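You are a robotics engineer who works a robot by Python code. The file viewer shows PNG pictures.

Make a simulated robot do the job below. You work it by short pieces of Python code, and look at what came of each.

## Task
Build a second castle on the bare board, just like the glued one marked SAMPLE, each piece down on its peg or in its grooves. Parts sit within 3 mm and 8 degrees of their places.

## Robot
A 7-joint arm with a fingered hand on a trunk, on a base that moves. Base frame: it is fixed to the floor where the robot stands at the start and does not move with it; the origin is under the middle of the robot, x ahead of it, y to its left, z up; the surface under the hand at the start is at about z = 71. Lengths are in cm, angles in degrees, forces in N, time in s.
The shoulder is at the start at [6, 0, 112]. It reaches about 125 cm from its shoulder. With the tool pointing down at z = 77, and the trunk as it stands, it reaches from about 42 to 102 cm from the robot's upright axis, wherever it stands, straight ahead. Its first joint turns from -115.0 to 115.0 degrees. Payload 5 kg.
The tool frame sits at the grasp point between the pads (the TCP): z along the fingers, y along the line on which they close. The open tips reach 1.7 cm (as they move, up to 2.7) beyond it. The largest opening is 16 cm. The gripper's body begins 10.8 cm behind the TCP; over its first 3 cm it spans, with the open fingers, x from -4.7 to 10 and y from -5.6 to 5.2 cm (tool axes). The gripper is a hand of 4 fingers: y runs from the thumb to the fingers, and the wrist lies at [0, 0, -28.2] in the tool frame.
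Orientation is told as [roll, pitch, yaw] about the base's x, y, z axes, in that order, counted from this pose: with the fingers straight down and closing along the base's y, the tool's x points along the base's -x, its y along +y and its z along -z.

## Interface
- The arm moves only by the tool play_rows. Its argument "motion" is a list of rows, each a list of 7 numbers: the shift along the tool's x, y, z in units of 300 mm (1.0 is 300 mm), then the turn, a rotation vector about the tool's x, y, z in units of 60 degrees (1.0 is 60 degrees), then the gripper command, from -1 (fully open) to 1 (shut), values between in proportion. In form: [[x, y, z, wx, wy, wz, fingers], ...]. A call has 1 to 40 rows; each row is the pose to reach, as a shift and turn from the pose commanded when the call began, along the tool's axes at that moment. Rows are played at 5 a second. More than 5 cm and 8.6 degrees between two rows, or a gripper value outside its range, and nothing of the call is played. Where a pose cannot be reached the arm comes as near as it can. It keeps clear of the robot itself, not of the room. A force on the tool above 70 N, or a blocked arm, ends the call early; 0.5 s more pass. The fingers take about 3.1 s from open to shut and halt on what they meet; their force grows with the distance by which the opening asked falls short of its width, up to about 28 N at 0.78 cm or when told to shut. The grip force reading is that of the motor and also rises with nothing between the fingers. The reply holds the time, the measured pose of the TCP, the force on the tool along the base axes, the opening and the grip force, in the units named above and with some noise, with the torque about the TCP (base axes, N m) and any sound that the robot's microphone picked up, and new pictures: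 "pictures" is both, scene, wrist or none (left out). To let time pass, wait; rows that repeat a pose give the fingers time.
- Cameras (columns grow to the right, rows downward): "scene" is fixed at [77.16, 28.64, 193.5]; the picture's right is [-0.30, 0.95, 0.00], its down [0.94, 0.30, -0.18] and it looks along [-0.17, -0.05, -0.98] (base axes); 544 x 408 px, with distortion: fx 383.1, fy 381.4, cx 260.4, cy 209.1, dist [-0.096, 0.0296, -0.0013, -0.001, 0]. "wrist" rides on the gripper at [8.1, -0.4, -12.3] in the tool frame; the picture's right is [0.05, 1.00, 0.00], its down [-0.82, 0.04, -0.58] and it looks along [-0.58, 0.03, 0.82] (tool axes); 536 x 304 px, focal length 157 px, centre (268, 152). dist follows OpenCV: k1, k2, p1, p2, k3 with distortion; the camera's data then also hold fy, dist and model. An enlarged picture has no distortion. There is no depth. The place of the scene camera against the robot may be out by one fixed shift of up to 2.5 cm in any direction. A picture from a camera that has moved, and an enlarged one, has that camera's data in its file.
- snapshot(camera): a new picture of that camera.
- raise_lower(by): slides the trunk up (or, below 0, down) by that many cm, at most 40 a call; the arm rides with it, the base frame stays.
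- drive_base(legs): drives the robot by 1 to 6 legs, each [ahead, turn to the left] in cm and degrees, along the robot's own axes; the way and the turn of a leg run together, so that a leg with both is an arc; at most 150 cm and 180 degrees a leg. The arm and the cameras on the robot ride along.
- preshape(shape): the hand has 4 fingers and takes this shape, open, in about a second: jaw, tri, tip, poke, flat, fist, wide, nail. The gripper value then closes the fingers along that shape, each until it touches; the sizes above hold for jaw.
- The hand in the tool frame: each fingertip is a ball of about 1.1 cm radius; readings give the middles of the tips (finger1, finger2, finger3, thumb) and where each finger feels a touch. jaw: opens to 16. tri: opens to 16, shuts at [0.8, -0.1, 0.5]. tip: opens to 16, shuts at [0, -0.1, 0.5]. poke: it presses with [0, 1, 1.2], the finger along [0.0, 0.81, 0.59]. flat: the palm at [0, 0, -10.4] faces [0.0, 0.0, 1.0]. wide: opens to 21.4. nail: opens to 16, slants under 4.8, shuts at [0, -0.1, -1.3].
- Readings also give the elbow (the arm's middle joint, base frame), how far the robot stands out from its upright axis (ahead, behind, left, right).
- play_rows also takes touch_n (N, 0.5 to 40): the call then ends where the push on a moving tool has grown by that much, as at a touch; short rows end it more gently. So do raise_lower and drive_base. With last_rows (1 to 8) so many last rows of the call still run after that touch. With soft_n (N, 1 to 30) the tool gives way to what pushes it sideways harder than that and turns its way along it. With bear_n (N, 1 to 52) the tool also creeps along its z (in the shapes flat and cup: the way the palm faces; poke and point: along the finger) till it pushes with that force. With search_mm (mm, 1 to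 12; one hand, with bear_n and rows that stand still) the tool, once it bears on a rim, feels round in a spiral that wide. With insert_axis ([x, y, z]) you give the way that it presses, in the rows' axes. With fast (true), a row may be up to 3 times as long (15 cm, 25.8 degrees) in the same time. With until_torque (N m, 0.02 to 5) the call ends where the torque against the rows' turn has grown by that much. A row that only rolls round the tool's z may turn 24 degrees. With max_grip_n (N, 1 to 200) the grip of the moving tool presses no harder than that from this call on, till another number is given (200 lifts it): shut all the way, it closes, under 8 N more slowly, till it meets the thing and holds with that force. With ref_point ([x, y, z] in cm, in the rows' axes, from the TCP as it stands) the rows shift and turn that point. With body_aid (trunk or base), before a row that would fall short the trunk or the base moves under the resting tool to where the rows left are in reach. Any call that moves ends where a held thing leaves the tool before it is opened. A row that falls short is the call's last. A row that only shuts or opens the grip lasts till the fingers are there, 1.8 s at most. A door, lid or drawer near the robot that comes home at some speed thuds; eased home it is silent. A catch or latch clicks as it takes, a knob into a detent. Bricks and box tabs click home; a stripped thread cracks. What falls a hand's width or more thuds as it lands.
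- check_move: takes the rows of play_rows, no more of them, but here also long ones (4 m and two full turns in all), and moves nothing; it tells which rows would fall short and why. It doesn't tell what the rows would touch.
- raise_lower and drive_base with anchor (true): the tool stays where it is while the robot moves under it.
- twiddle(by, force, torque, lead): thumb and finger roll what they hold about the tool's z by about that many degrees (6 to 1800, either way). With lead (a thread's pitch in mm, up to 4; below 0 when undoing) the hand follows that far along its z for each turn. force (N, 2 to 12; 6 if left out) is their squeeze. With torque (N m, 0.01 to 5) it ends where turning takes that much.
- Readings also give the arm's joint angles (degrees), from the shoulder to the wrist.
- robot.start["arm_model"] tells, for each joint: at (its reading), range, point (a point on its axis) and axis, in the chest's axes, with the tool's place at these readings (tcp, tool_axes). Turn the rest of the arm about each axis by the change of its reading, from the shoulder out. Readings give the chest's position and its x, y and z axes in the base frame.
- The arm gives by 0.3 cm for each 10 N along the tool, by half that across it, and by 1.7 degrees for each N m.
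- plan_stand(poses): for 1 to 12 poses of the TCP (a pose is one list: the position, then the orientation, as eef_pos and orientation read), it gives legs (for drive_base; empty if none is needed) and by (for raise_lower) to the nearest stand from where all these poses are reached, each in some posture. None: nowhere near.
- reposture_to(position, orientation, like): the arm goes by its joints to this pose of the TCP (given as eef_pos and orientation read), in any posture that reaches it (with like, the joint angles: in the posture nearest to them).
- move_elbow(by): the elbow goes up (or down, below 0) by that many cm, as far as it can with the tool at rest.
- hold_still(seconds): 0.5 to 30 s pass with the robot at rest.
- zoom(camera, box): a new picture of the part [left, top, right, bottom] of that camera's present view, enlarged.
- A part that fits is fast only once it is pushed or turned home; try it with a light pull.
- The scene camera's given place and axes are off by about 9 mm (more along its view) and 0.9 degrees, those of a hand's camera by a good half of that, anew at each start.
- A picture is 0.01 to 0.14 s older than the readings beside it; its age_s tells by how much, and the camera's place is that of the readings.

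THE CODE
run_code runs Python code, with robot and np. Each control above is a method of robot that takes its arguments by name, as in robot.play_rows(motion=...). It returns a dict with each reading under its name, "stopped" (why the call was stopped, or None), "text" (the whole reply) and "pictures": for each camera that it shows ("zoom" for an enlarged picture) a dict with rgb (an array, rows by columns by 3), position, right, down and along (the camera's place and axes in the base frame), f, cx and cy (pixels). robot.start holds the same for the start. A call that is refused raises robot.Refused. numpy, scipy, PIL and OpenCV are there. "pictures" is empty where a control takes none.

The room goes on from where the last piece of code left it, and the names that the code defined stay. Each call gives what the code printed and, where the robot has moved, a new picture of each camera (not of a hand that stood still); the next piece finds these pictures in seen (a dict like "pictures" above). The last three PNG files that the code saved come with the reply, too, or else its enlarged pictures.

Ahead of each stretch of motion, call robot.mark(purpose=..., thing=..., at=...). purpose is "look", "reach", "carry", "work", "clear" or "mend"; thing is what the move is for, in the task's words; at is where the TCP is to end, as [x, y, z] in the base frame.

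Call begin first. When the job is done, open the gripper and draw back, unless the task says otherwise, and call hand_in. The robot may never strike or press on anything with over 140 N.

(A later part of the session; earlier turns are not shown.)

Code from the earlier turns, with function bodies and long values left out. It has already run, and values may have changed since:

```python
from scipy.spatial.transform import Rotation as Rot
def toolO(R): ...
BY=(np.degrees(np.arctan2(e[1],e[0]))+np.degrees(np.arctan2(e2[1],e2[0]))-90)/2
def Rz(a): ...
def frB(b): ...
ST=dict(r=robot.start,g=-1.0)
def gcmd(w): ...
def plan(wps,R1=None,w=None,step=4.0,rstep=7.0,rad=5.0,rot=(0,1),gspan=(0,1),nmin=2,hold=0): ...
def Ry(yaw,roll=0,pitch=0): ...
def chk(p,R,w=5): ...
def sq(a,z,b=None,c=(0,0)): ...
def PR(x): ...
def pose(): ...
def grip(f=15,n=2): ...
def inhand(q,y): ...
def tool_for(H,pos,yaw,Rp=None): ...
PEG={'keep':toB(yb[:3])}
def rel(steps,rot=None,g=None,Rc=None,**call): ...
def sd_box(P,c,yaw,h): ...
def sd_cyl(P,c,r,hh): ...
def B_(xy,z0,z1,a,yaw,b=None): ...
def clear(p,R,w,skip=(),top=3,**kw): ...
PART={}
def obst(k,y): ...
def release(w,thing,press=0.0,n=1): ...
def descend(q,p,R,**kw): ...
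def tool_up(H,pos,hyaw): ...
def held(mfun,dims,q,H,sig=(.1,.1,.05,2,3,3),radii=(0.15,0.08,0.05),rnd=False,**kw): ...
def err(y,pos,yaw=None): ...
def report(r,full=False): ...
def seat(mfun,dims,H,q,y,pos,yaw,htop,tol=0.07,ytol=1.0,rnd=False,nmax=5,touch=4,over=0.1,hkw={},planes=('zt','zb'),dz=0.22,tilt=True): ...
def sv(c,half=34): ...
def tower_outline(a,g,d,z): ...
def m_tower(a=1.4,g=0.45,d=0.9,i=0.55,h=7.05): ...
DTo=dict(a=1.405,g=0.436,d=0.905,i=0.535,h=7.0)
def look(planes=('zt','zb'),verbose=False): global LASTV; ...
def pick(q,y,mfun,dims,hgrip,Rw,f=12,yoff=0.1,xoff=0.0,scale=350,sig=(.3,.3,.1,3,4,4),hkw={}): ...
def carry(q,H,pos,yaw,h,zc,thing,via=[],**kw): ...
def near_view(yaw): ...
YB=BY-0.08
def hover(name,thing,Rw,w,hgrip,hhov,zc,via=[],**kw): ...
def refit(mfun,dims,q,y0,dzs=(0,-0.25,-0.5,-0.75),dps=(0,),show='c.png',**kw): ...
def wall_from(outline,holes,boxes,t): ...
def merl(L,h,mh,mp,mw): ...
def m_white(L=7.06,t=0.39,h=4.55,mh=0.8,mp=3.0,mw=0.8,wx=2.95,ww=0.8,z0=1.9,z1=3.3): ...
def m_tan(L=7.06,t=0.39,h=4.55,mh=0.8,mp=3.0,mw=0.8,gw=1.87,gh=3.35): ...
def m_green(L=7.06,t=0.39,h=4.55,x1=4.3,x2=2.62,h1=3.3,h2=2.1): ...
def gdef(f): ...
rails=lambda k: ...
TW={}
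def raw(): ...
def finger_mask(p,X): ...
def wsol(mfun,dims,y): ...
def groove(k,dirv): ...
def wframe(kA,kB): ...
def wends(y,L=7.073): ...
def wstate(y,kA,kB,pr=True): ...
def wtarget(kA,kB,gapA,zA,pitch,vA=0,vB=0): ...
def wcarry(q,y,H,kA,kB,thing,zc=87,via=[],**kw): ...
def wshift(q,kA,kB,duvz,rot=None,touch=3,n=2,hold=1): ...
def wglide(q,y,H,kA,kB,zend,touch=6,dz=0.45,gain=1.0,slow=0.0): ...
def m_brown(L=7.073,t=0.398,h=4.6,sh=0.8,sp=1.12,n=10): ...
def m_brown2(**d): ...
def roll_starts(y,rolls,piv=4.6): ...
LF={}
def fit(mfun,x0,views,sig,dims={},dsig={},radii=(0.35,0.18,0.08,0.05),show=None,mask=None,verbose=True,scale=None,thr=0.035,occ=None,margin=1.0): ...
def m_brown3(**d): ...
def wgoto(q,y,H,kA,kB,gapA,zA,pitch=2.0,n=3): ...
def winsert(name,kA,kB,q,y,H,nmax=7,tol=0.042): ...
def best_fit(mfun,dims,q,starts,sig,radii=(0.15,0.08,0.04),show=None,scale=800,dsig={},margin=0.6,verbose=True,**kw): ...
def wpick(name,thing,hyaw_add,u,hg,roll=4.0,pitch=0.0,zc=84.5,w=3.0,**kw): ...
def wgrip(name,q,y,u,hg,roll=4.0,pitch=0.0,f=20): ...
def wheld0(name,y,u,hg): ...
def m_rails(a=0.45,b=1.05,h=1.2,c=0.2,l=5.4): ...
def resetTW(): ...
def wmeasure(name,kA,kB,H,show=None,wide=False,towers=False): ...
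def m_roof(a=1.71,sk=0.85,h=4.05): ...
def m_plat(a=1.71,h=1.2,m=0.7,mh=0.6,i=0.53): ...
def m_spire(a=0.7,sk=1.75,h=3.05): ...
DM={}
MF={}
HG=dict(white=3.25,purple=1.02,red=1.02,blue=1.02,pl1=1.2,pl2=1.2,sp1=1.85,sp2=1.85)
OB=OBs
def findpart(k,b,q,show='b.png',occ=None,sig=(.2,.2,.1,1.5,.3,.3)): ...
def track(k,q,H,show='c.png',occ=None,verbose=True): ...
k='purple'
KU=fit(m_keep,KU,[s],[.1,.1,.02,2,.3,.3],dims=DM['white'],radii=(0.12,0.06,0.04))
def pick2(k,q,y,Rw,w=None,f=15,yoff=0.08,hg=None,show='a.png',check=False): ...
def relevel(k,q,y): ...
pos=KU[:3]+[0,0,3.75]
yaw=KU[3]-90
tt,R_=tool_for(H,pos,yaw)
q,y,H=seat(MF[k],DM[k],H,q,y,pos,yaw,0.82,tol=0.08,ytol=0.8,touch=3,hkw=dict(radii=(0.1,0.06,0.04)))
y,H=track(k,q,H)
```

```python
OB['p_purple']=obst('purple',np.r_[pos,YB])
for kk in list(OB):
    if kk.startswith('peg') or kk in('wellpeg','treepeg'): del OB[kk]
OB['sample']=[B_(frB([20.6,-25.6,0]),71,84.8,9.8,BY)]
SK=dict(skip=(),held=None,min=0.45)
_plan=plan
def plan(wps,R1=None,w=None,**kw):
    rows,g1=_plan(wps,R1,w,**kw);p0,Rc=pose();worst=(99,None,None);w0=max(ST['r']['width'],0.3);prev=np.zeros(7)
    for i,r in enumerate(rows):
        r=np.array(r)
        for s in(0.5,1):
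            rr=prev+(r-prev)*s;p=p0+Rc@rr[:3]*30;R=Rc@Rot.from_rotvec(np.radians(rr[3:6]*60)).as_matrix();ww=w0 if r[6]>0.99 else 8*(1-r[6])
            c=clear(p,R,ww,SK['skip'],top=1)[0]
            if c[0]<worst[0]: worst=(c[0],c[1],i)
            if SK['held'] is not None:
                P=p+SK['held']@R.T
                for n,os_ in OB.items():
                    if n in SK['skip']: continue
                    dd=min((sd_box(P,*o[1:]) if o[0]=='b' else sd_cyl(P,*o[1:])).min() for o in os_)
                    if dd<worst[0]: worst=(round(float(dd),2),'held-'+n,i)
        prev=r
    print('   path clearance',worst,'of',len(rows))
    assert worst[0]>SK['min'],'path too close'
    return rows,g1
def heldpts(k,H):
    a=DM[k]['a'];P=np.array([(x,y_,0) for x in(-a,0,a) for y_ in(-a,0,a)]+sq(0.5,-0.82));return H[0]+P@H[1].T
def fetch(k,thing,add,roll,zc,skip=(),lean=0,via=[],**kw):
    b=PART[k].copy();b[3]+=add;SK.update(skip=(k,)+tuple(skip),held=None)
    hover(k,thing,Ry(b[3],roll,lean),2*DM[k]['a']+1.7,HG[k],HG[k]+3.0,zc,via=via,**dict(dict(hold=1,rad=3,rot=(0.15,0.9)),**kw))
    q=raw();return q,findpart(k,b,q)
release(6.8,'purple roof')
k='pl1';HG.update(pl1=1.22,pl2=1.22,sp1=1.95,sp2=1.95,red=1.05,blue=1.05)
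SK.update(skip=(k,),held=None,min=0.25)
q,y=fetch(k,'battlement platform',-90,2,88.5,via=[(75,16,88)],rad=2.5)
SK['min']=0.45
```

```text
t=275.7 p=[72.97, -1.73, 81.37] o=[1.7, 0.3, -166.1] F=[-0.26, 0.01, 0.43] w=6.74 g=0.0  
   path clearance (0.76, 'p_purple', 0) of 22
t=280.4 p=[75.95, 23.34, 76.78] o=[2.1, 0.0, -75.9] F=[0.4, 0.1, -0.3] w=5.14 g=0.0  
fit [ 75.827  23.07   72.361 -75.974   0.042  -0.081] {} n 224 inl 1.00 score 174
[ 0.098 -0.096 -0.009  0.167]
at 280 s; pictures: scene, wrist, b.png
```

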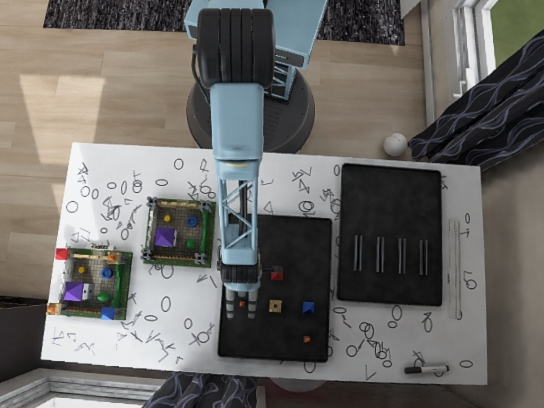

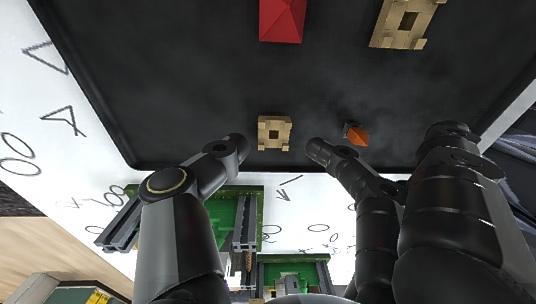

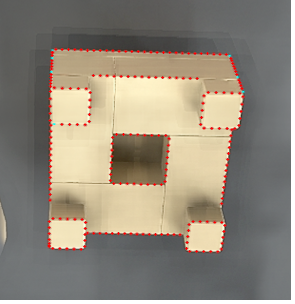

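```python
def towers_now(keys):
    for kk in keys:
        s=sv(frB(PEG[kk])+[0,0,4]);yy=fit(m_tower,np.r_[TW[kk][:4],0,0],[s],[.05,.05,.005,2,.5,.5],dims=DTo,radii=(0.12,0.06,0.04),verbose=False);print(kk,LF,end='');err(yy,frB(PEG[kk]),YB)
        if LF['inl']>0.6 and LF['score']>120: TW[kk]=yy
def ttop(kk): return TW[kk][:3]+PR(TW[kk][:6])@[0,0,7.0]
def near(a,ref): return a+90*np.round((ref-a)/90)
towers_now(['FL'])
q,y,H=pick2(k,q,y,Ry(y[3],2),f=12,check=True)
assert LF['inl']>0.8 and ST['r']['width']>2.6
del OB[k];pos=ttop('FL');yaw=near(TW['FL'][3],-76)
SK.update(skip=('twFL',),held=heldpts(k,H),min=0.3)
tt,R_=tool_for(H,pos,yaw);print(clear(tt,R_,4.9,('twFL',)),clear(tt,R_,3,('twFL',)))
carry(q,H,pos,yaw,1.7,85,'battlement platform',rad=2.5,hold=1,step=3.0)
q=look(verbose=True);y,H=track(k,q,H);err(y,pos,yaw);
```

```text
FL {'n': 377, 'inl': 0.8010610079575596, 'score': 188}   err(board axes) [-0.022 -0.024 -0.001] yaw -1.48 tilt [-0.06 -0.07]
   path clearance (0.98, 'sp1', 3) of 5
t=282.2 p=[75.96, 23.03, 73.57] o=[2.0, 0.3, -76.0] F=[0.2, 0.0, -0.1] w=5.14 g=0.0  
fit [ 75.699  23.087  72.355 -75.985   0.163  -0.135] {} n 227 inl 1.00 score 171
[-0.128  0.017 -0.006 -0.011]
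   before closing [-0.   -0.03  0.09]
t=284.1 p=[75.94, 23.02, 73.56] o=[2.0, 0.3, -76.0] F=[-0.28, -0.2, 0.79] w=2.93 g=12.7  
fit [ 75.776  23.109  72.391 -75.909  -1.153  -0.298] {} n 244 inl 0.98 score 168
in hand [-0.    -0.029  1.089] tool at upright [ 3.265  0.607 -0.086] touch on part [None, [0.05, 1.68, 0.54], None, [0.0, -1.84, 0.44]]
[(1.58, 'tree'), (1.99, 'hedge'), (2.97, 'twBL')] [(1.58, 'tree'), (1.94, 'hedge'), (2.65, 'gate')]
   path clearance (1.01, 'sp1', 0) of 16
t=287.7 p=[60.3, 5.7, 82.17] o=[2.9, 0.5, -77.6] F=[0.1, 0.2, -0.4] w=2.95 g=12.0  
locate [ 0.03   0.082 -0.025  0.029  0.033  0.055] sd [0.007 0.005 0.007 0.012 0.018 0.011] n [34, 9] med 0.012
fit [ 60.155   5.725  81.073 -77.295   0.009   0.12 ] {} n 244 inl 0.98 score 165
   slip [-0.01  0.02  0.01] [-0.3  0.3 -0.1]
   err(board axes) [-0.042 -0.092  1.842] yaw 0.25 tilt [0.01 0.12]
at 288 s; pictures: scene, wrist, a.png, c.png
```

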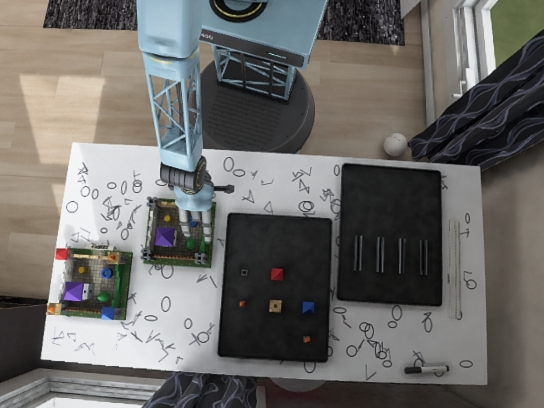

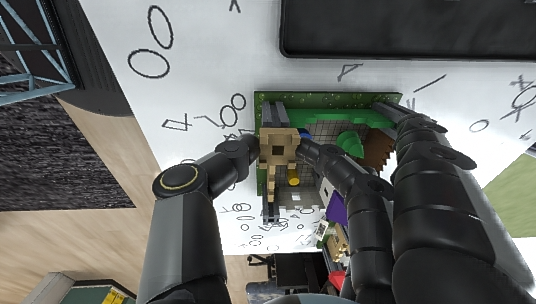

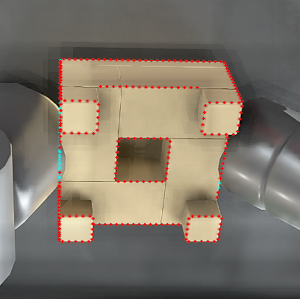

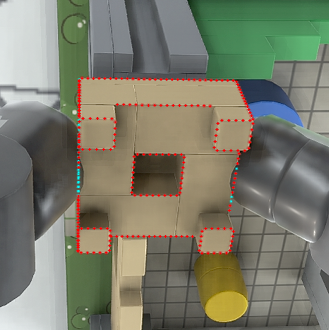

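```python
q,y,H=seat(MF[k],DM[k],H,q,y,pos,yaw,0.82,tol=0.08,ytol=1.0,touch=3,hkw=dict(radii=(0.1,0.06,0.04)))
y,H=track(k,q,H);err(y,pos,yaw);
```

```text
t=288.6 p=[60.32, 5.85, 81.41] o=[2.9, 0.5, -77.6] F=[0.1, 0.3, -0.2] w=2.95 g=11.8  
   err(board axes) [0.089 0.04  1.088] yaw 0.27 tilt [-0.06  0.05]
t=289.3 p=[60.18, 5.76, 81.29] o=[2.9, 0.5, -77.6] F=[-0.1, 0.8, 0.4] w=2.95 g=11.8  
   err(board axes) [-0.05   0.032  0.927] yaw 0.23 tilt [-0.    0.08]
t=291.3 p=[60.29, 5.76, 80.3] o=[3.4, 0.6, -77.6] F=[-0.2, 0.1, 1.8] w=2.96 g=12.1 STOP stopped in row 7: the force on the tool changed by as much as was aske 
   err(board axes) [ 0.071 -0.011 -0.031] yaw 0.17 tilt [ 0.32 -0.05]
fit [ 60.245   5.832  79.203 -77.372   0.323  -0.038] {} n 244 inl 0.97 score 165
   slip [ 0. -0. -0.] [-0.  0. -0.]
   err(board axes) [ 0.071 -0.009 -0.029] yaw 0.18 tilt [ 0.32 -0.04]
at 291 s; pictures: scene, wrist, c.png
```

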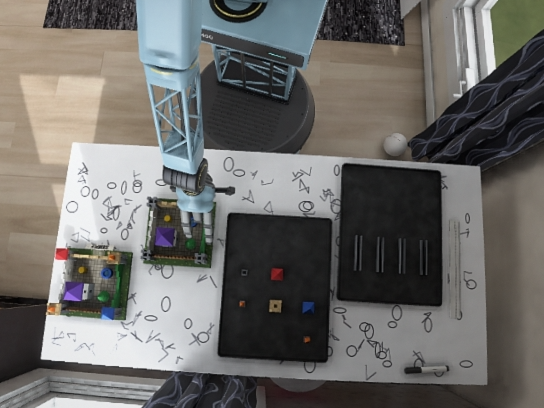

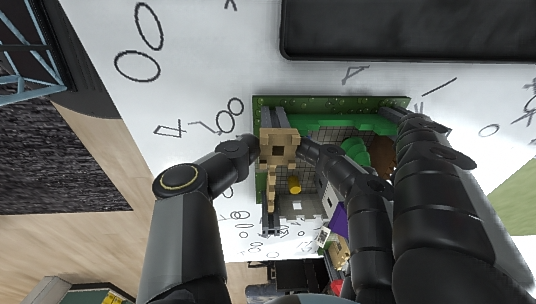

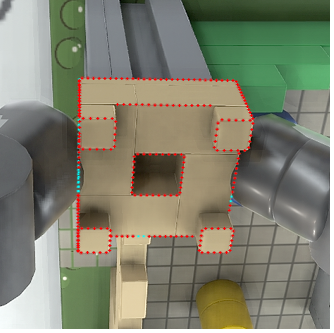

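```python
CAP={'FL':y.copy()}
def plat_ob(p,a): return [B_(p,p[2],p[2]+1.19,1.71,a)]+[B_(p[:2]+Rz(a)[:2,:2]@[sx*1.36,sy*1.36],p[2],p[2]+1.78,0.35,a) for sx in(-1,1) for sy in(-1,1)]
OB['p_pl1']=plat_ob(pos,yaw)
release(4.8,'battlement platform')
k='sp1';SK.update(min=0.25)
q,y=fetch(k,'orange spire',-90,3.5,84.5,skip=('twFL',),rad=2.5)
s=sv(pos);yy=fit(m_plat,np.r_[pos,yaw],[s],[.1,.1,.02,2,.3,.3],dims=DM['pl1'],radii=(0.12,0.06,0.04),show='c.png',scale=250);err(yy,pos,yaw);CAP['FL']=yy
q,y,H=pick2(k,q,y,Ry(y[3],3.5),f=10,check=True,yoff=0.12)
```

```text
t=293.0 p=[60.29, 5.76, 80.27] o=[3.4, 0.6, -77.6] F=[-0.02, 0.0, 0.44] w=4.86 g=0.0  
   path clearance (0.64, 'p_pl1', 0) of 15
t=296.5 p=[85.23, 25.5, 76.87] o=[3.3, -0.2, -76.1] F=[0.3, -0.7, -0.4] w=2.92 g=0.0  
fit [ 84.815  25.339  72.437 -76.507  -0.101   0.328] {} n 135 inl 0.97 score 71
[-0.163 -0.123  0.067 -0.506]
fit [ 60.217   5.87   79.228 -77.526   0.012   0.13 ] {} n 248 inl 0.83 score 160
   err(board axes) [ 0.054  0.034 -0.003] yaw 0.02 tilt [0.01 0.13]
   path clearance (2.33, 'rim1', 1) of 3
t=297.6 p=[85.04, 25.34, 74.28] o=[3.4, 0.4, -76.7] F=[1.2, 0.3, 0.6] w=2.92 g=0.1  
fit [ 84.897  25.399  72.396 -75.845   0.066   0.258] {} n 139 inl 0.97 score 70
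[ 0.082  0.059 -0.041  0.662]
   before closing [-0.05  0.07  0.07]
t=299.4 p=[85.04, 25.33, 74.3] o=[3.4, 0.4, -76.7] F=[0.03, 0.03, -0.1] w=0.92 g=10.1  
fit [ 84.917  25.367  72.435 -76.867  -1.078   0.583] {} n 102 inl 0.92 score 57
in hand [ 0.003 -0.107  1.873] tool at upright [ 4.443 -0.211  0.289] touch on part [None, [0.04, 0.64, 1.44], None, [0.06, -0.71, 1.39]]
at 299 s; pictures: scene, wrist, b.png, c.png, a.png
```

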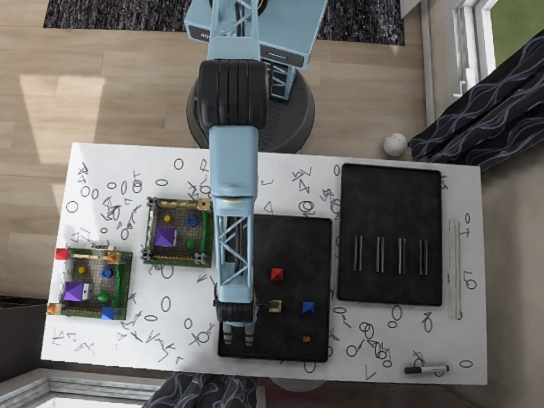

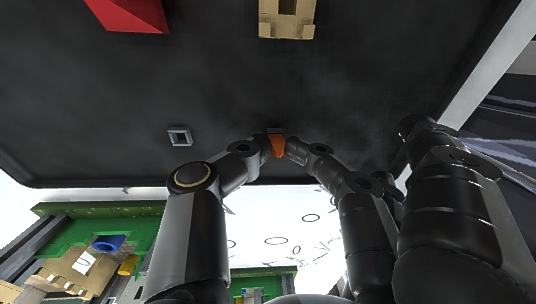

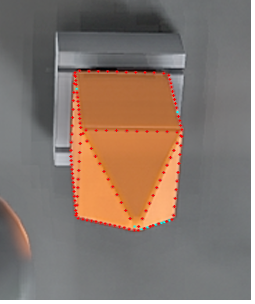

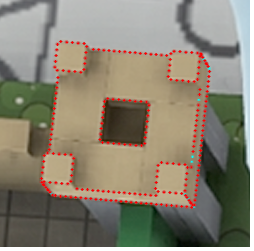

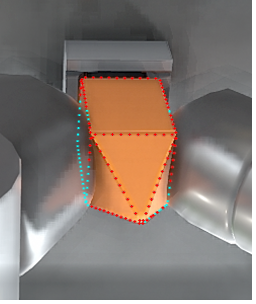

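```python
del OB[k];pos=CAP['FL'][:3]+[0,0,1.19];yaw=CAP['FL'][3]
SK.update(skip=('twFL','p_pl1'),held=heldpts(k,H),min=0.3)
tt,R_=tool_for(H,pos,yaw);print(clear(tt,R_,0.9,()),clear(tt,R_,2.8,()))
carry(q,H,pos,yaw,1.8,86,'orange spire',rad=2.5,hold=1,step=3.2)
hs=dict(radii=(0.1,0.06,0.04),sig=(.05,.05,.015,2,2,2))
q=look(verbose=True);y=held(MF[k],DM[k],q,H,show='c.png',scale=330,margin=1.8,**hs);err(y,pos,yaw);print(inhand(q,y)[0]-H[0]);H=inhand(q,y)
```

```text
[(-0.05, 'p_pl1'), (1.17, 'twFL'), (3.41, 'tree')] [(0.23, 'p_pl1'), (1.4, 'twFL'), (3.41, 'tree')]
   path clearance (2.36, 'rim1', 0) of 18
t=303.5 p=[60.42, 5.91, 84.19] o=[4.5, -0.4, -77.1] F=[-0.7, -0.3, -0.3] w=0.92 g=10.0  
locate [ 0.124  0.011 -0.01  -0.045 -0.065 -0.012] sd [0.008 0.005 0.008 0.013 0.022 0.011] n [34, 10] med 0.009
fit [ 60.303   5.893  82.359 -77.203  -0.091  -0.479] {} n 103 inl 0.93 score 62
   err(board axes) [0.089 0.002 1.94 ] yaw 0.32 tilt [-0.09 -0.48]
[-0.014  0.005  0.002]
at 304 s; pictures: scene, wrist, c.png
```

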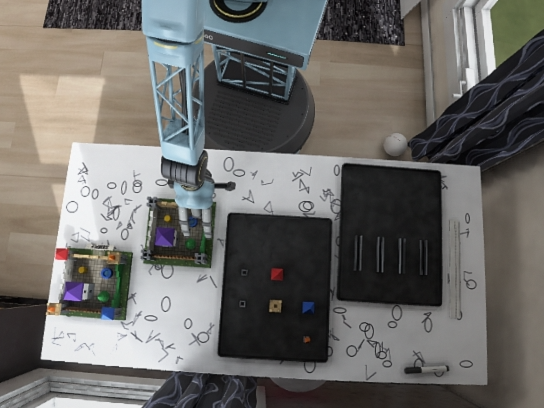

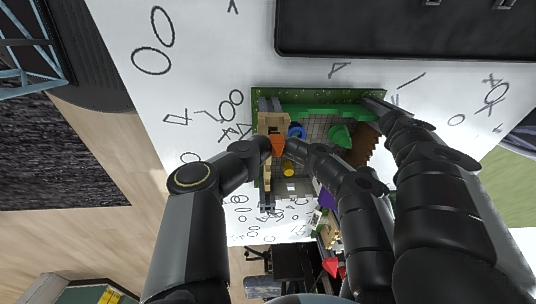

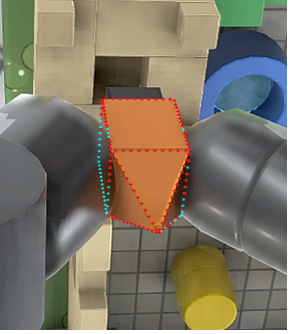

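```python
q,y,H=seat(MF[k],DM[k],H,q,y,pos,yaw,0.82,tol=0.08,ytol=1.2,touch=3,hkw=hs,tilt=False)
y=held(MF[k],DM[k],q,H,show='c.png',scale=330,margin=1.8,**hs);err(y,pos,yaw);
```

```text
t=304.4 p=[60.32, 5.9, 83.42] o=[4.4, -0.4, -77.0] F=[0.0, 0.5, -0.1] w=0.92 g=10.2  
   err(board axes) [0.008 0.046 1.056] yaw 0.20 tilt [-0.38 -0.57]
t=306.0 p=[60.25, 5.86, 82.28] o=[4.5, -0.4, -77.0] F=[0.9, 0.2, 1.0] w=0.92 g=10.1  
   err(board axes) [-0.054 -0.023 -0.03 ] yaw 0.55 tilt [-0.04 -0.12]
fit [ 60.173   5.834  80.387 -76.817  -0.018  -0.105] {} n 100 inl 0.96 score 58
   err(board axes) [-0.051 -0.023 -0.032] yaw 0.71 tilt [-0.02 -0.11]
at 306 s; pictures: scene, wrist, c.png
```

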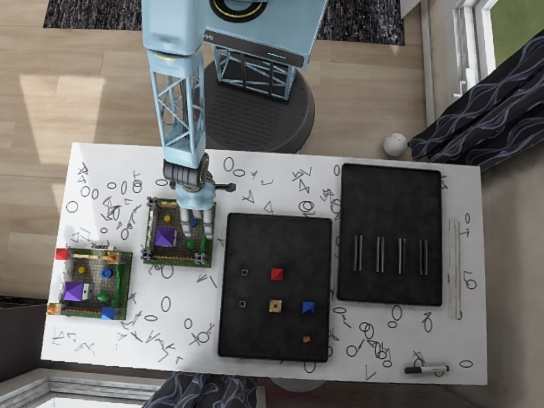

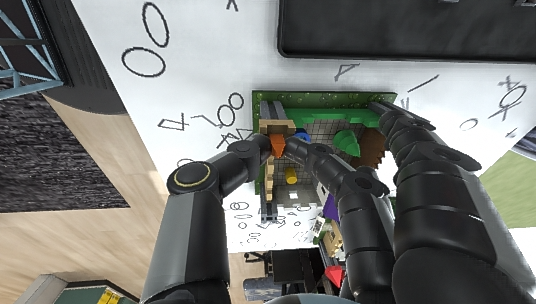

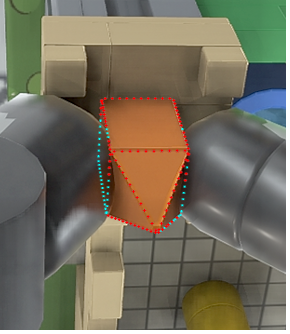

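```python
OB['p_sp1']=obst('sp',np.r_[pos,yaw])
release(2.8,'orange spire')
k='pl2';SK.update(min=0.2)
q,y=fetch(k,'battlement platform',-90,2,86.5,skip=('twFL','p_pl1'),rad=2.5)
towers_now(['BR'])
q,y,H=pick2(k,q,y,Ry(y[3],2),f=12,check=True)
assert LF['inl']>0.8 and ST['r']['width']>2.6
del OB[k];pos=ttop('BR');yaw=near(TW['BR'][3],-76)
SK.update(skip=('twBR',),held=heldpts(k,H),min=0.6)
tt,R_=tool_for(H,pos,yaw);print(clear(tt,R_,4.9,('twBR',)),clear(tt,R_,3,('twBR',)))
carry(q,H,pos,yaw,1.7,85.5,'battlement platform',rad=2.5,hold=1,step=3.0)
q=look(verbose=True);y,H=track(k,q,H);err(y,pos,yaw);
```

```text
t=307.7 p=[60.25, 5.86, 82.27] o=[4.5, -0.4, -77.0] F=[0.02, 0.1, 0.39] w=2.68 g=0.0  
   path clearance (0.56, 'p_sp1', 0) of 17
t=311.4 p=[82.8, 35.22, 76.56] o=[2.1, 0.4, -76.2] F=[-0.3, 0.1, -0.1] w=5.08 g=0.1  
fit [ 82.477  35.169  72.33  -75.984   0.085  -0.068] {} n 224 inl 0.99 score 172
[-0.076 -0.034 -0.04   0.024]
BR {'n': 443, 'inl': 0.7471783295711061, 'score': 184}   err(board axes) [ 0.012 -0.025 -0.001] yaw 0.98 tilt [ 0.01 -0.05]
   path clearance (1.8, 'red', 1) of 3
t=313.0 p=[82.64, 35.05, 73.66] o=[2.0, -0.1, -76.2] F=[0.0, 0.0, 0.0] w=5.08 g=0.1  
fit [ 82.545  34.974  72.438 -75.913   0.118  -0.276] {} n 227 inl 1.00 score 174
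[ 0.068 -0.195  0.108  0.071]
   before closing [ 0.06 -0.04 -0.08]
t=314.9 p=[82.59, 35.02, 73.62] o=[2.0, -0.1, -76.2] F=[-0.32, -0.29, 0.25] w=3.03 g=12.0  
fit [ 82.609  35.001  72.48  -75.899  -1.185  -0.646] {} n 240 inl 0.96 score 161
in hand [-0.02  -0.029  1.215] tool at upright [ 3.236  0.284 -0.183] touch on part [None, [-0.08, 1.71, 0.81], None, [-0.0, -1.79, 0.63]]
[(0.92, 'wwh'), (1.75, 'p_purple'), (2.02, 'p_white')] [(0.98, 'wwh'), (1.74, 'p_purple'), (2.02, 'p_white')]
   path clearance (1.24, 'p_purple', 17) of 22
t=319.7 p=[79.74, -5.74, 81.95] o=[3.0, 0.6, -75.6] F=[0.0, 0.0, 0.1] w=3.0 g=12.3  
locate [ 0.035 -0.043  0.049 -0.007  0.023 -0.069] sd [0.012 0.006 0.007 0.017 0.032 0.012] n [9, 14] med 0.007
fit [ 79.796  -5.845  80.758 -75.289  -0.067   0.251] {} n 238 inl 0.99 score 164
   slip [-0.02  0.02  0.03] [-0.2  0.1 -0.1]
   err(board axes) [0.16  0.001 1.527] yaw -0.20 tilt [-0.07  0.25]
at 320 s; pictures: scene, wrist, b.png, a.png, c.png
```

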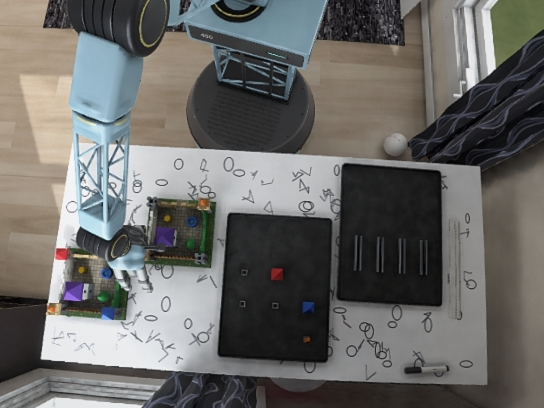

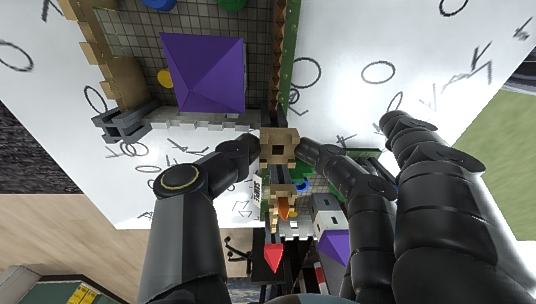

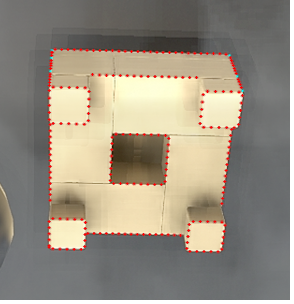

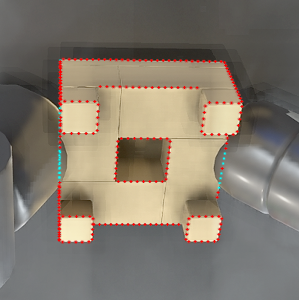

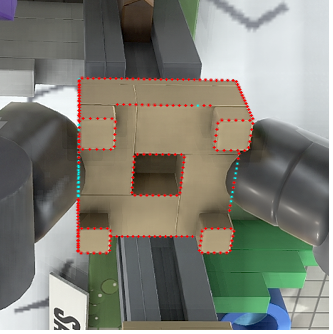

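```python
q,y,H=seat(MF[k],DM[k],H,q,y,pos,yaw,0.82,tol=0.08,ytol=1.0,touch=3,hkw=dict(radii=(0.1,0.06,0.04)),tilt=False)
y,H=track(k,q,H);err(y,pos,yaw);
print([ (l,chk(PART['sp2'][:3]+[0,0,1.95],Ry(-76,l,0))[:60]) for l in(3.5,)])
```

```text
t=320.5 p=[79.63, -5.79, 81.49] o=[2.9, 0.7, -75.6] F=[0.6, -0.4, 0.0] w=3.0 g=12.4  
   err(board axes) [-0.077 -0.008  0.98 ] yaw -0.21 tilt [-0.14  0.28]
t=322.5 p=[79.63, -5.94, 80.46] o=[3.1, 0.6, -75.6] F=[-0.3, -0.6, 1.4] w=3.01 g=11.9 STOP stopped in row 7: the force on the tool changed by as much as was aske 
   err(board axes) [-0.018 -0.088 -0.04 ] yaw -0.27 tilt [0.05 0.03]
fit [ 79.645  -5.974  79.193 -75.359   0.052   0.035] {} n 241 inl 0.98 score 164
   slip [ 0. -0. -0.] [-0.  0.  0.]
   err(board axes) [-0.018 -0.087 -0.038] yaw -0.27 tilt [0.05 0.03]
[(3.5, 'every row is in reach\nfingertips at the last pose, as now be')]
at 323 s; pictures: scene, wrist, c.png
```

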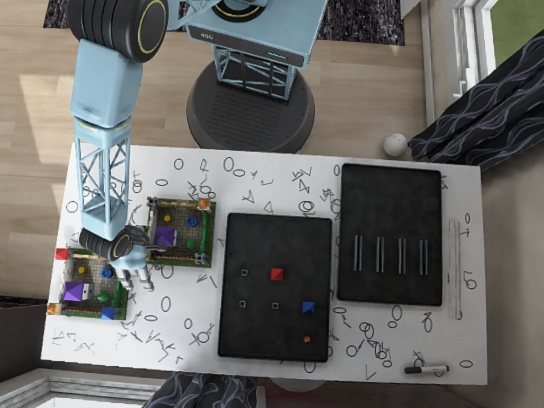

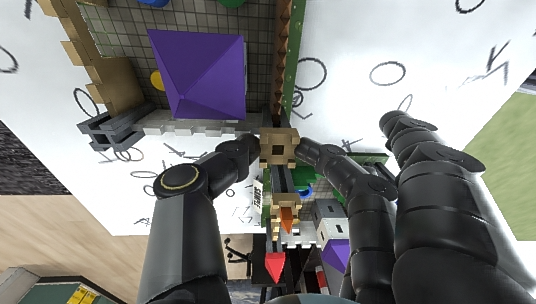

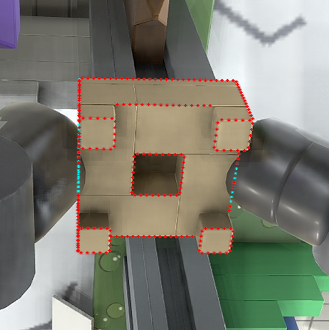

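```python
OB['p_pl2']=plat_ob(pos,yaw)
release(4.8,'battlement platform')
k='sp2';SK.update(min=0.4)
q,y=fetch(k,'orange spire',-90,3.5,86,skip=('twBR',),rad=2.5)
s=sv(pos);yy=fit(m_plat,np.r_[pos,yaw],[s],[.1,.1,.02,2,.3,.3],dims=DM['pl2'],radii=(0.12,0.06,0.04));err(yy,pos,yaw);CAP['BR']=yy;assert LF['inl']>0.6
q,y,H=pick2(k,q,y,Ry(-76.2,3.5),f=10,check=True,yoff=0.12)
assert LF['inl']>0.8 and 0.6<ST['r']['width']<1.3
del OB[k];pos=CAP['BR'][:3]+[0,0,1.19];yaw=CAP['BR'][3]
SK.update(skip=('twBR','p_pl2'),held=heldpts(k,H),min=0.6)
carry(q,H,pos,yaw,1.8,86.5,'orange spire',rad=2.5,hold=1,step=3.2)
q=look(verbose=True);y=held(MF[k],DM[k],q,H,show='c.png',scale=330,margin=1.8,**hs);err(y,pos,yaw);print(inhand(q,y)[0]-H[0]);H=inhand(q,y)
```

```text
t=324.2 p=[79.64, -5.95, 80.44] o=[3.1, 0.6, -75.6] F=[-0.04, 0.1, 0.27] w=4.85 g=0.1  
   path clearance (0.49, 'p_pl2', 0) of 21
t=328.9 p=[89.69, 47.2, 77.42] o=[3.4, 0.1, -76.2] F=[0.2, 0.2, 0.6] w=3.06 g=0.1  
fit [ 89.349  47.118  72.374 -76.565  -0.062   0.234] {} n 136 inl 0.96 score 73
[-0.042 -0.115  0.004 -0.259]
fit [ 79.629  -5.918  79.228 -75.735   0.014   0.034] {} n 257 inl 0.75 score 147
   err(board axes) [-0.02  -0.03  -0.003] yaw -0.65 tilt [0.01 0.03]
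   path clearance (2.2, 'rim1', 3) of 5
t=330.1 p=[89.34, 47.15, 74.34] o=[3.4, 0.1, -76.2] F=[-0.7, -0.3, -0.7] w=3.06 g=0.1  
fit [ 89.288  47.037  72.411 -76.105  -0.061   0.293] {} n 139 inl 0.96 score 78
[-0.062 -0.081  0.037  0.46 ]
   before closing [ 0.09  0.18 -0.03]
t=331.4 p=[89.54, 47.28, 74.17] o=[3.5, 0.2, -76.2] F=[-0.1, -0.4, 0.7] w=2.09 g=0.1  
t=333.1 p=[89.53, 47.28, 74.17] o=[3.4, 0.1, -76.2] F=[0.04, -0.27, 0.23] w=0.96 g=10.1  
fit [ 89.334  47.052  72.418 -76.37   -3.585   0.735] {} n 97 inl 0.91 score 54
in hand [-0.022 -0.146  1.882] tool at upright [ 7.    -0.746  0.23 ] touch on part [None, [-0.01, 0.56, 1.5], None, [-0.02, -0.67, 1.29]]
   path clearance (2.55, 'rim1', 0) of 25
t=338.3 p=[79.75, -5.89, 83.92] o=[7.0, -0.6, -75.3] F=[-0.2, -0.6, -0.6] w=0.96 g=9.1  
locate [-0.002  0.08  -0.075 -0.06  -0.004  0.013] sd [0.009 0.005 0.005 0.018 0.026 0.01 ] n [21, 12] med 0.008
fit [ 79.816  -6.006  81.964 -76.004   0.074   0.004] {} n 96 inl 0.88 score 54
   err(board axes) [ 0.16  -0.13   1.545] yaw -0.27 tilt [0.07 0.  ]
[-0.014  0.018  0.002]
at 338 s; pictures: scene, wrist, b.png, a.png, c.png
```

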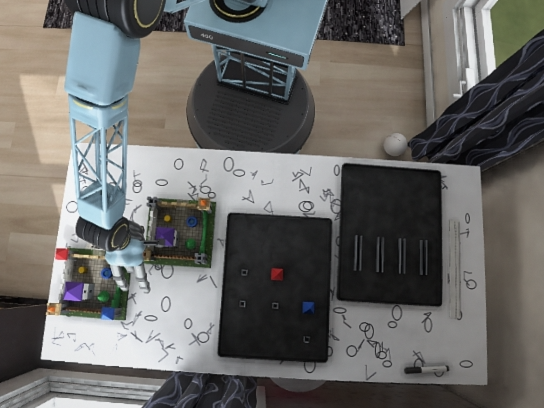

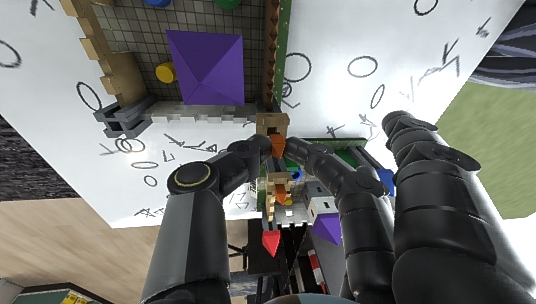

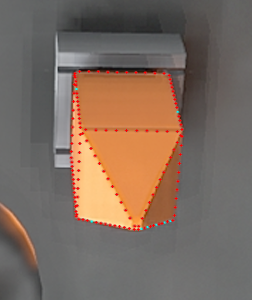

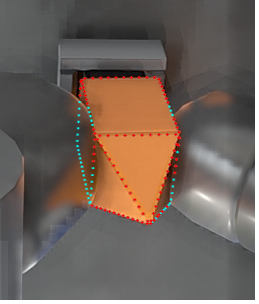

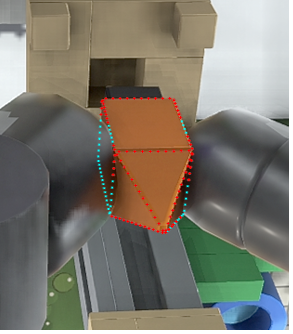

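```python
q,y,H=seat(MF[k],DM[k],H,q,y,pos,yaw,0.82,tol=0.08,ytol=1.2,touch=3,hkw=hs,tilt=False,over=0.06)
y=held(MF[k],DM[k],q,H,show='c.png',scale=330,margin=1.8,**hs);err(y,pos,yaw);
```

```text
t=339.2 p=[79.61, -5.88, 83.32] o=[7.0, -0.7, -75.4] F=[-0.4, -0.1, -0.1] w=0.96 g=9.5  
   err(board axes) [-0.075 -0.026  1.095] yaw -0.29 tilt [ 0.24 -0.05]
t=341.1 p=[79.71, -5.7, 82.44] o=[7.0, -0.7, -75.4] F=[0.1, -0.2, 0.3] w=0.98 g=9.7 STOP stopped in row 7: the force on the tool changed by as much as was aske 
   err(board axes) [0.088 0.039 0.131] yaw 0.04 tilt [-0.17 -0.06]
fit [ 79.706  -5.86   80.551 -75.635  -0.136  -0.084] {} n 104 inl 0.87 score 50
   err(board axes) [0.089 0.038 0.132] yaw 0.10 tilt [-0.14 -0.08]
at 341 s; pictures: scene, wrist, c.png
```

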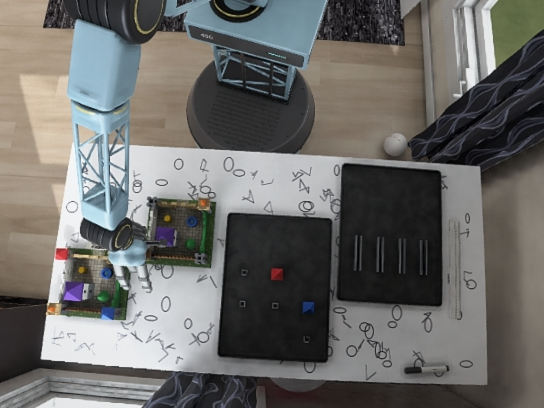

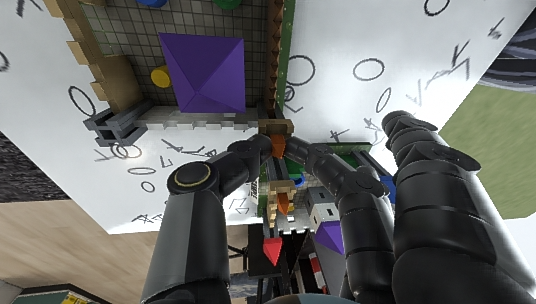

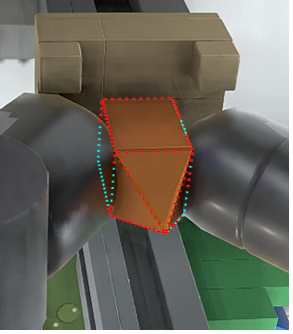

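```python
release(2.8,'orange spire')
q=look()
y=best_fit(MF[k],DM[k],q,[np.r_[pos+[0,0,dz],yaw,0,0] for dz in(0,0.13)],(.03,.03,.2,2,1,1),radii=(0.1,0.06,0.04),show='c.png',scale=400,margin=2);err(y,pos,yaw)
yy=fit(m_plat,CAP['BR'],[q],[.1,.1,.1,2,1,1],dims=DM['pl2'],radii=(0.12,0.06,0.04),occ=wsol(MF[k],DM[k],y));err(yy,pos-[0,0,1.19],yaw);
```

```text
t=342.8 p=[79.71, -5.7, 82.42] o=[7.0, -0.7, -75.4] F=[0.1, -0.17, 0.13] w=2.82 g=0.0  
fit [ 79.689  -5.896  80.375 -74.876  -0.235   0.536] {} n 138 inl 0.98 score 78
   err(board axes) [ 0.064  0.007 -0.043] yaw 0.86 tilt [-0.24  0.54]
fit [ 79.691  -5.892  79.177 -75.391   0.077  -0.428] {} n 171 inl 0.97 score 116
   err(board axes) [ 0.067  0.01  -0.051] yaw 0.34 tilt [ 0.08 -0.43]
at 343 s; pictures: scene, wrist, c.png
```

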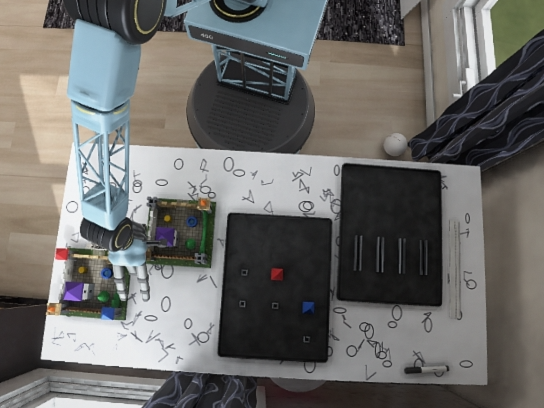

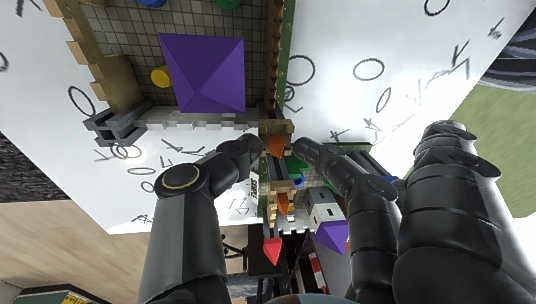

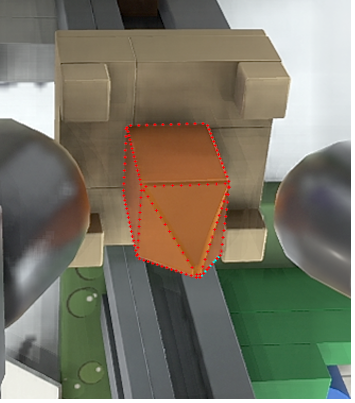

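```python
OB['p_sp2']=obst('sp',np.r_[pos,yaw])
k='blue';SK.update(min=0.15)
q,y=fetch(k,'blue roof',-90,2,87,skip=('twBR','p_pl2'),rad=2.5)
towers_now(['BL'])
SK.update(min=0.4)
q,y,H=pick2(k,q,y,Ry(y[3],2),f=12,check=True)
y=relevel(k,q,y);H=inhand(q,y);print(H[0],toolO(H[1].T))
assert LF['inl']>0.8 and ST['r']['width']>2.6
del OB[k];pos=ttop('BL');yaw=near(TW['BL'][3],-76)
SK.update(skip=('twBL',),held=heldpts(k,H),min=0.6)
tt,R_=tool_for(H,pos,yaw);print(clear(tt,R_,4.9,('twBL',)),clear(tt,R_,3,('twBL',)))
carry(q,H,pos,yaw,1.7,85,'blue roof',rad=3,hold=1,step=2.8)
q=look(verbose=True);y,H=track(k,q,H);err(y,pos,yaw);
```

```text
path clearance (0.6, 'p_sp2', 0) of 20
t=347.3 p=[80.6, 44.9, 76.46] o=[2.0, 0.0, -76.0] F=[0.0, -0.2, 0.2] w=5.06 g=0.0  
fit [ 80.063  44.865  72.228 -75.962  -0.043   0.27 ] {} n 245 inl 0.99 score 156
[-0.076 -0.064 -0.142 -0.077]
BL {'n': 344, 'inl': 0.8575581395348837, 'score': 186}   err(board axes) [ 0.004 -0.04  -0.   ] yaw 1.58 tilt [-0.05 -0.09]
   path clearance (1.95, 'rim1', 1) of 3
t=348.9 p=[80.33, 44.89, 73.48] o=[1.8, 0.1, -76.0] F=[-0.4, 0.0, 1.9] w=5.07 g=0.1  
fit [ 80.138  44.74   72.387 -75.927  -0.03    0.252] {} n 250 inl 0.99 score 156
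[ 0.075 -0.125  0.159  0.034]
   before closing [-0.1   0.01 -0.04]
t=350.0 p=[80.36, 44.9, 73.5] o=[1.8, 0.1, -76.0] F=[0.9, -0.2, 0.8] w=4.17 g=0.1  
t=351.7 p=[80.33, 44.89, 73.44] o=[1.8, 0.1, -76.0] F=[-0.63, -0.15, 1.37] w=3.07 g=12.3  
fit [ 80.208  44.76   72.437 -75.724  -0.158   0.027] {} n 238 inl 0.98 score 145
in hand [ 0.103 -0.017  1.001] tool at upright [ 2.118 -0.005 -0.233] touch on part [None, [0.09, 1.64, 0.52], None, [0.08, -1.8, 0.41]]
fit [ 80.22   44.72   72.335 -75.742  -0.26    0.019] {'sk': 0.942, 'h': 4.18} n 241 inl 0.96 score 151
[ 0.061 -0.018  1.103] [ 2.22   0.003 -0.215]
[(1.68, 'hedge'), (2.34, 'tree'), (3.25, 'pal')] [(1.71, 'hedge'), (2.62, 'tree'), (2.63, 'pal')]
   path clearance (2.27, 'rim1', 0) of 21
t=356.1 p=[75.79, 9.94, 81.96] o=[2.2, -0.1, -74.8] F=[-0.3, 0.1, -1.2] w=3.01 g=12.0  
locate [ 0.027  0.095 -0.06   0.106  0.05  -0.019] sd [0.011 0.01  0.009 0.034 0.031 0.023] n [5, 15] med 0.007
fit [ 75.751   9.964  80.936 -74.599   0.348   0.346] {} n 235 inl 0.94 score 144
   slip [-0.01  0.    0.04] [-0.4  0.5  0. ]
   err(board axes) [0.053 0.287 1.705] yaw -0.11 tilt [0.35 0.35]
at 356 s; pictures: scene, wrist, b.png, a.png, c.png
```

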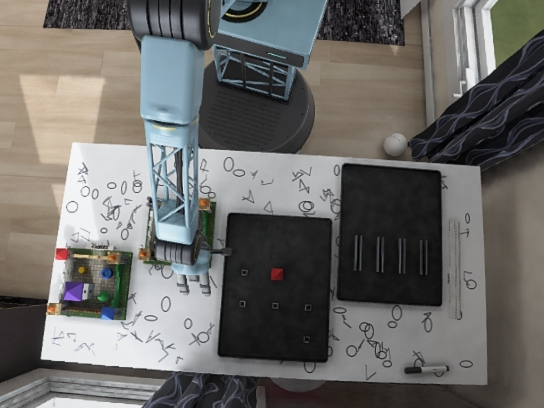

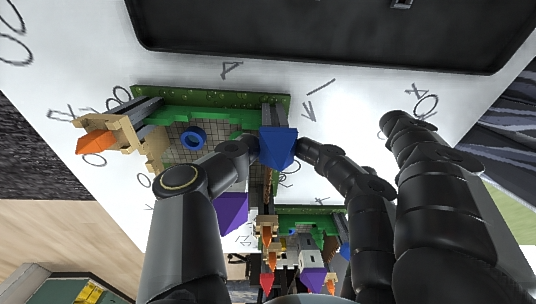

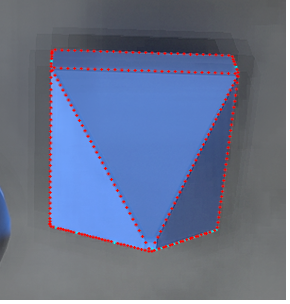

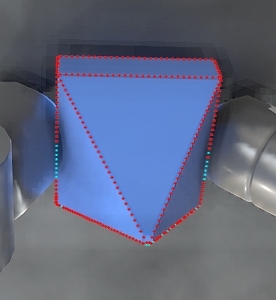

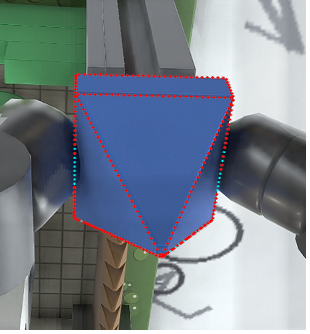

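```python
DM[k].update(sk=0.9,h=4.17);DM['red']=dict(DM[k]);y,H=track(k,q,H,show=None);err(y,pos,yaw)
hr=dict(radii=(0.1,0.06,0.04),sig=(.05,.05,.03,2,2,2))
q,y,H=seat(MF[k],DM[k],H,q,y,pos,yaw,0.82,tol=0.08,ytol=1.0,touch=3,hkw=hr,tilt=False)
y,H=track(k,q,H);err(y,pos,yaw);
```

```text
fit [ 75.741   9.996  81.016 -74.591   0.723  -0.396] {} n 232 inl 0.97 score 145
   slip [ 0.03  0.   -0.08] [-0.4 -0.7 -0. ]
   err(board axes) [0.051 0.319 1.785] yaw -0.10 tilt [ 0.72 -0.4 ]
t=357.0 p=[75.75, 9.58, 81.37] o=[2.2, -0.1, -74.8] F=[0.5, 1.3, -0.4] w=3.01 g=11.7  
   err(board axes) [-0.028  0.007  1.101] yaw -0.15 tilt [ 0.56 -0.23]
t=358.8 p=[75.8, 9.49, 80.26] o=[2.2, -0.1, -74.8] F=[-1.0, 0.1, 0.2] w=3.01 g=11.9  
   err(board axes) [-0.07  -0.077 -0.001] yaw -0.11 tilt [0.58 0.47]
fit [ 75.722   9.579  79.233 -74.605   0.751   0.281] {} n 235 inl 0.97 score 154
   slip [-0.  0. -0.] [-0.2 -0.2 -0. ]
   err(board axes) [-0.068 -0.08   0.001] yaw -0.12 tilt [0.75 0.28]
at 359 s; pictures: scene, wrist, c.png
```

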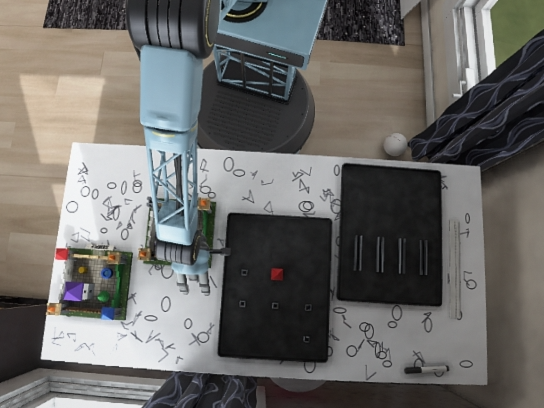

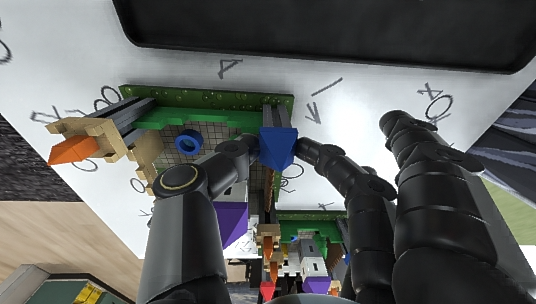

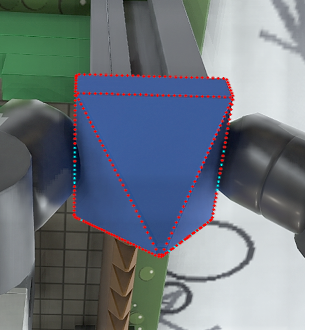

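```python
OB['p_blue']=obst('blue',np.r_[pos,yaw])
release(4.9,'blue roof')
k='red';HG[k]=1.12;SK.update(min=0.3)
q,y=fetch(k,'red roof',-90,2,86.5,skip=('twBL',),rad=2.5)
towers_now(['FR'])
SK.update(min=0.4)
q,y,H=pick2(k,q,y,Ry(y[3],2),f=12,check=True)
assert LF['inl']>0.8 and ST['r']['width']>2.6
del OB[k];pos=ttop('FR');yaw=near(TW['FR'][3],14)
SK.update(skip=('twFR',),held=heldpts(k,H),min=0.6)
tt,R_=tool_for(H,pos,yaw);print(clear(tt,R_,4.9,('twFR',)),clear(tt,R_,3,('twFR',)))
carry(q,H,pos,yaw,1.7,89,'red roof',rad=3,hold=1,step=3.0,rot=(0.15,0.8))
q=look(verbose=True);y,H=track(k,q,H);err(y,pos,yaw);
```

```text
t=360.5 p=[75.8, 9.49, 80.26] o=[2.2, -0.1, -74.8] F=[0.05, 0.1, 0.08] w=4.95 g=0.0  
   path clearance (0.55, 'p_blue', 0) of 14
t=363.8 p=[73.47, 33.08, 76.64] o=[1.9, 0.0, -76.0] F=[-0.5, 1.1, 0.5] w=5.11 g=0.0  
fit [ 73.221  32.802  72.457 -75.992  -0.146   0.448] {} n 243 inl 0.99 score 162
[-0.079 -0.097  0.087 -0.021]
FR {'n': 440, 'inl': 0.6386363636363637, 'score': 166}   err(board axes) [-0.058 -0.031 -0.001] yaw 0.27 tilt [-0.05  0.14]
   path clearance (11.33, 'rim1', 3) of 5
t=365.9 p=[73.69, 32.96, 73.49] o=[2.3, 0.0, -76.0] F=[0.0, -0.1, 0.4] w=5.1 g=0.1 STOP stopped in row 5: the force on the tool changed by as much as was aske 
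fit [ 73.217  32.858  72.348 -76.028  -0.095   0.633] {} n 248 inl 0.99 score 161
[-0.004  0.055 -0.108 -0.035]
   before closing [-0.02 -0.07 -0.02]
t=368.0 p=[73.65, 32.96, 73.45] o=[2.3, 0.0, -76.0] F=[-0.89, -0.3, 0.87] w=3.09 g=11.5  
fit [ 73.3    32.873  72.366 -75.799  -1.949   0.799] {} n 246 inl 0.98 score 147
in hand [ 0.01  -0.056  1.097] tool at upright [ 4.22 -0.79 -0.23] touch on part [None, [-0.03, 1.62, 0.73], None, [-0.03, -1.73, 0.39]]
[(1.26, 'gate'), (1.81, 'p_pl1'), (2.62, 'p_sp1')] [(1.19, 'gate'), (1.81, 'p_pl1'), (2.62, 'p_sp1')]
   path clearance (2.74, 'p_sp1', 23) of 25
t=373.2 p=[64.28, -9.88, 82.15] o=[4.4, -0.5, 13.7] F=[0.4, 0.3, -0.2] w=3.09 g=12.5  
locate [ 0.051 -0.163 -0.058 -0.046  0.027 -0.057] sd [0.006 0.005 0.003 0.014 0.028 0.008] n [53, 2] med 0.009
fit [64.089 -9.926 80.979 14.184  0.318  0.285] {} n 245 inl 0.97 score 149
   slip [0.   0.03 0.01] [-0.2  0.2 -0.2]
   err(board axes) [ 0.02  -0.18   1.748] yaw -0.02 tilt [0.32 0.28]
at 373 s; pictures: scene, wrist, b.png, a.png, c.png
```

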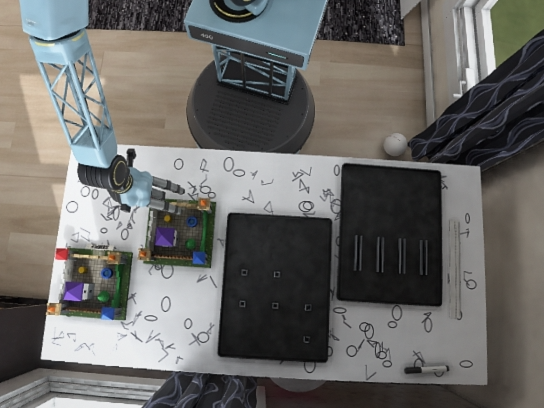

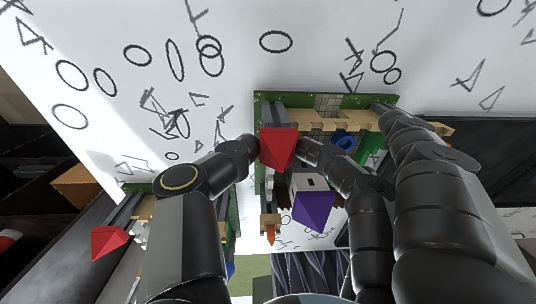

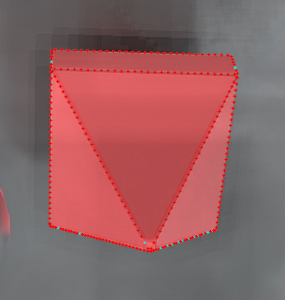

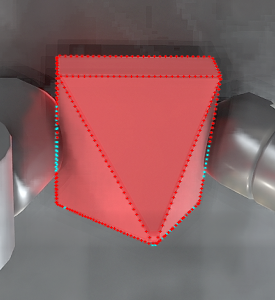

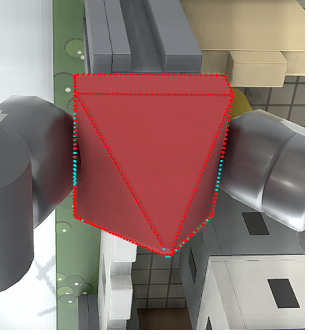

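```python
q,y,H=seat(MF[k],DM[k],H,q,y,pos,yaw,0.82,tol=0.08,ytol=1.0,touch=3,hkw=hr,tilt=False)
y,H=track(k,q,H);err(y,pos,yaw);
```

```text
t=374.1 p=[64.24, -9.71, 81.5] o=[4.4, -0.7, 13.8] F=[-0.3, 0.0, -0.3] w=3.09 g=12.0  
   err(board axes) [0.078 0.006 1.066] yaw -0.11 tilt [ 0.35 -0.02]
t=375.8 p=[64.04, -9.8, 80.36] o=[4.2, -0.5, 13.7] F=[0.5, -0.2, 0.2] w=3.1 g=11.6  
   err(board axes) [0.037 0.026 0.012] yaw -0.16 tilt [ 0.39 -0.14]
fit [64.058 -9.721 79.239 14.026  0.419 -0.13 ] {} n 246 inl 0.96 score 140
   slip [-0.  0.  0.] [-0.  0.  0.]
   err(board axes) [0.039 0.027 0.008] yaw -0.17 tilt [ 0.42 -0.13]
at 376 s; pictures: scene, wrist, c.png
```

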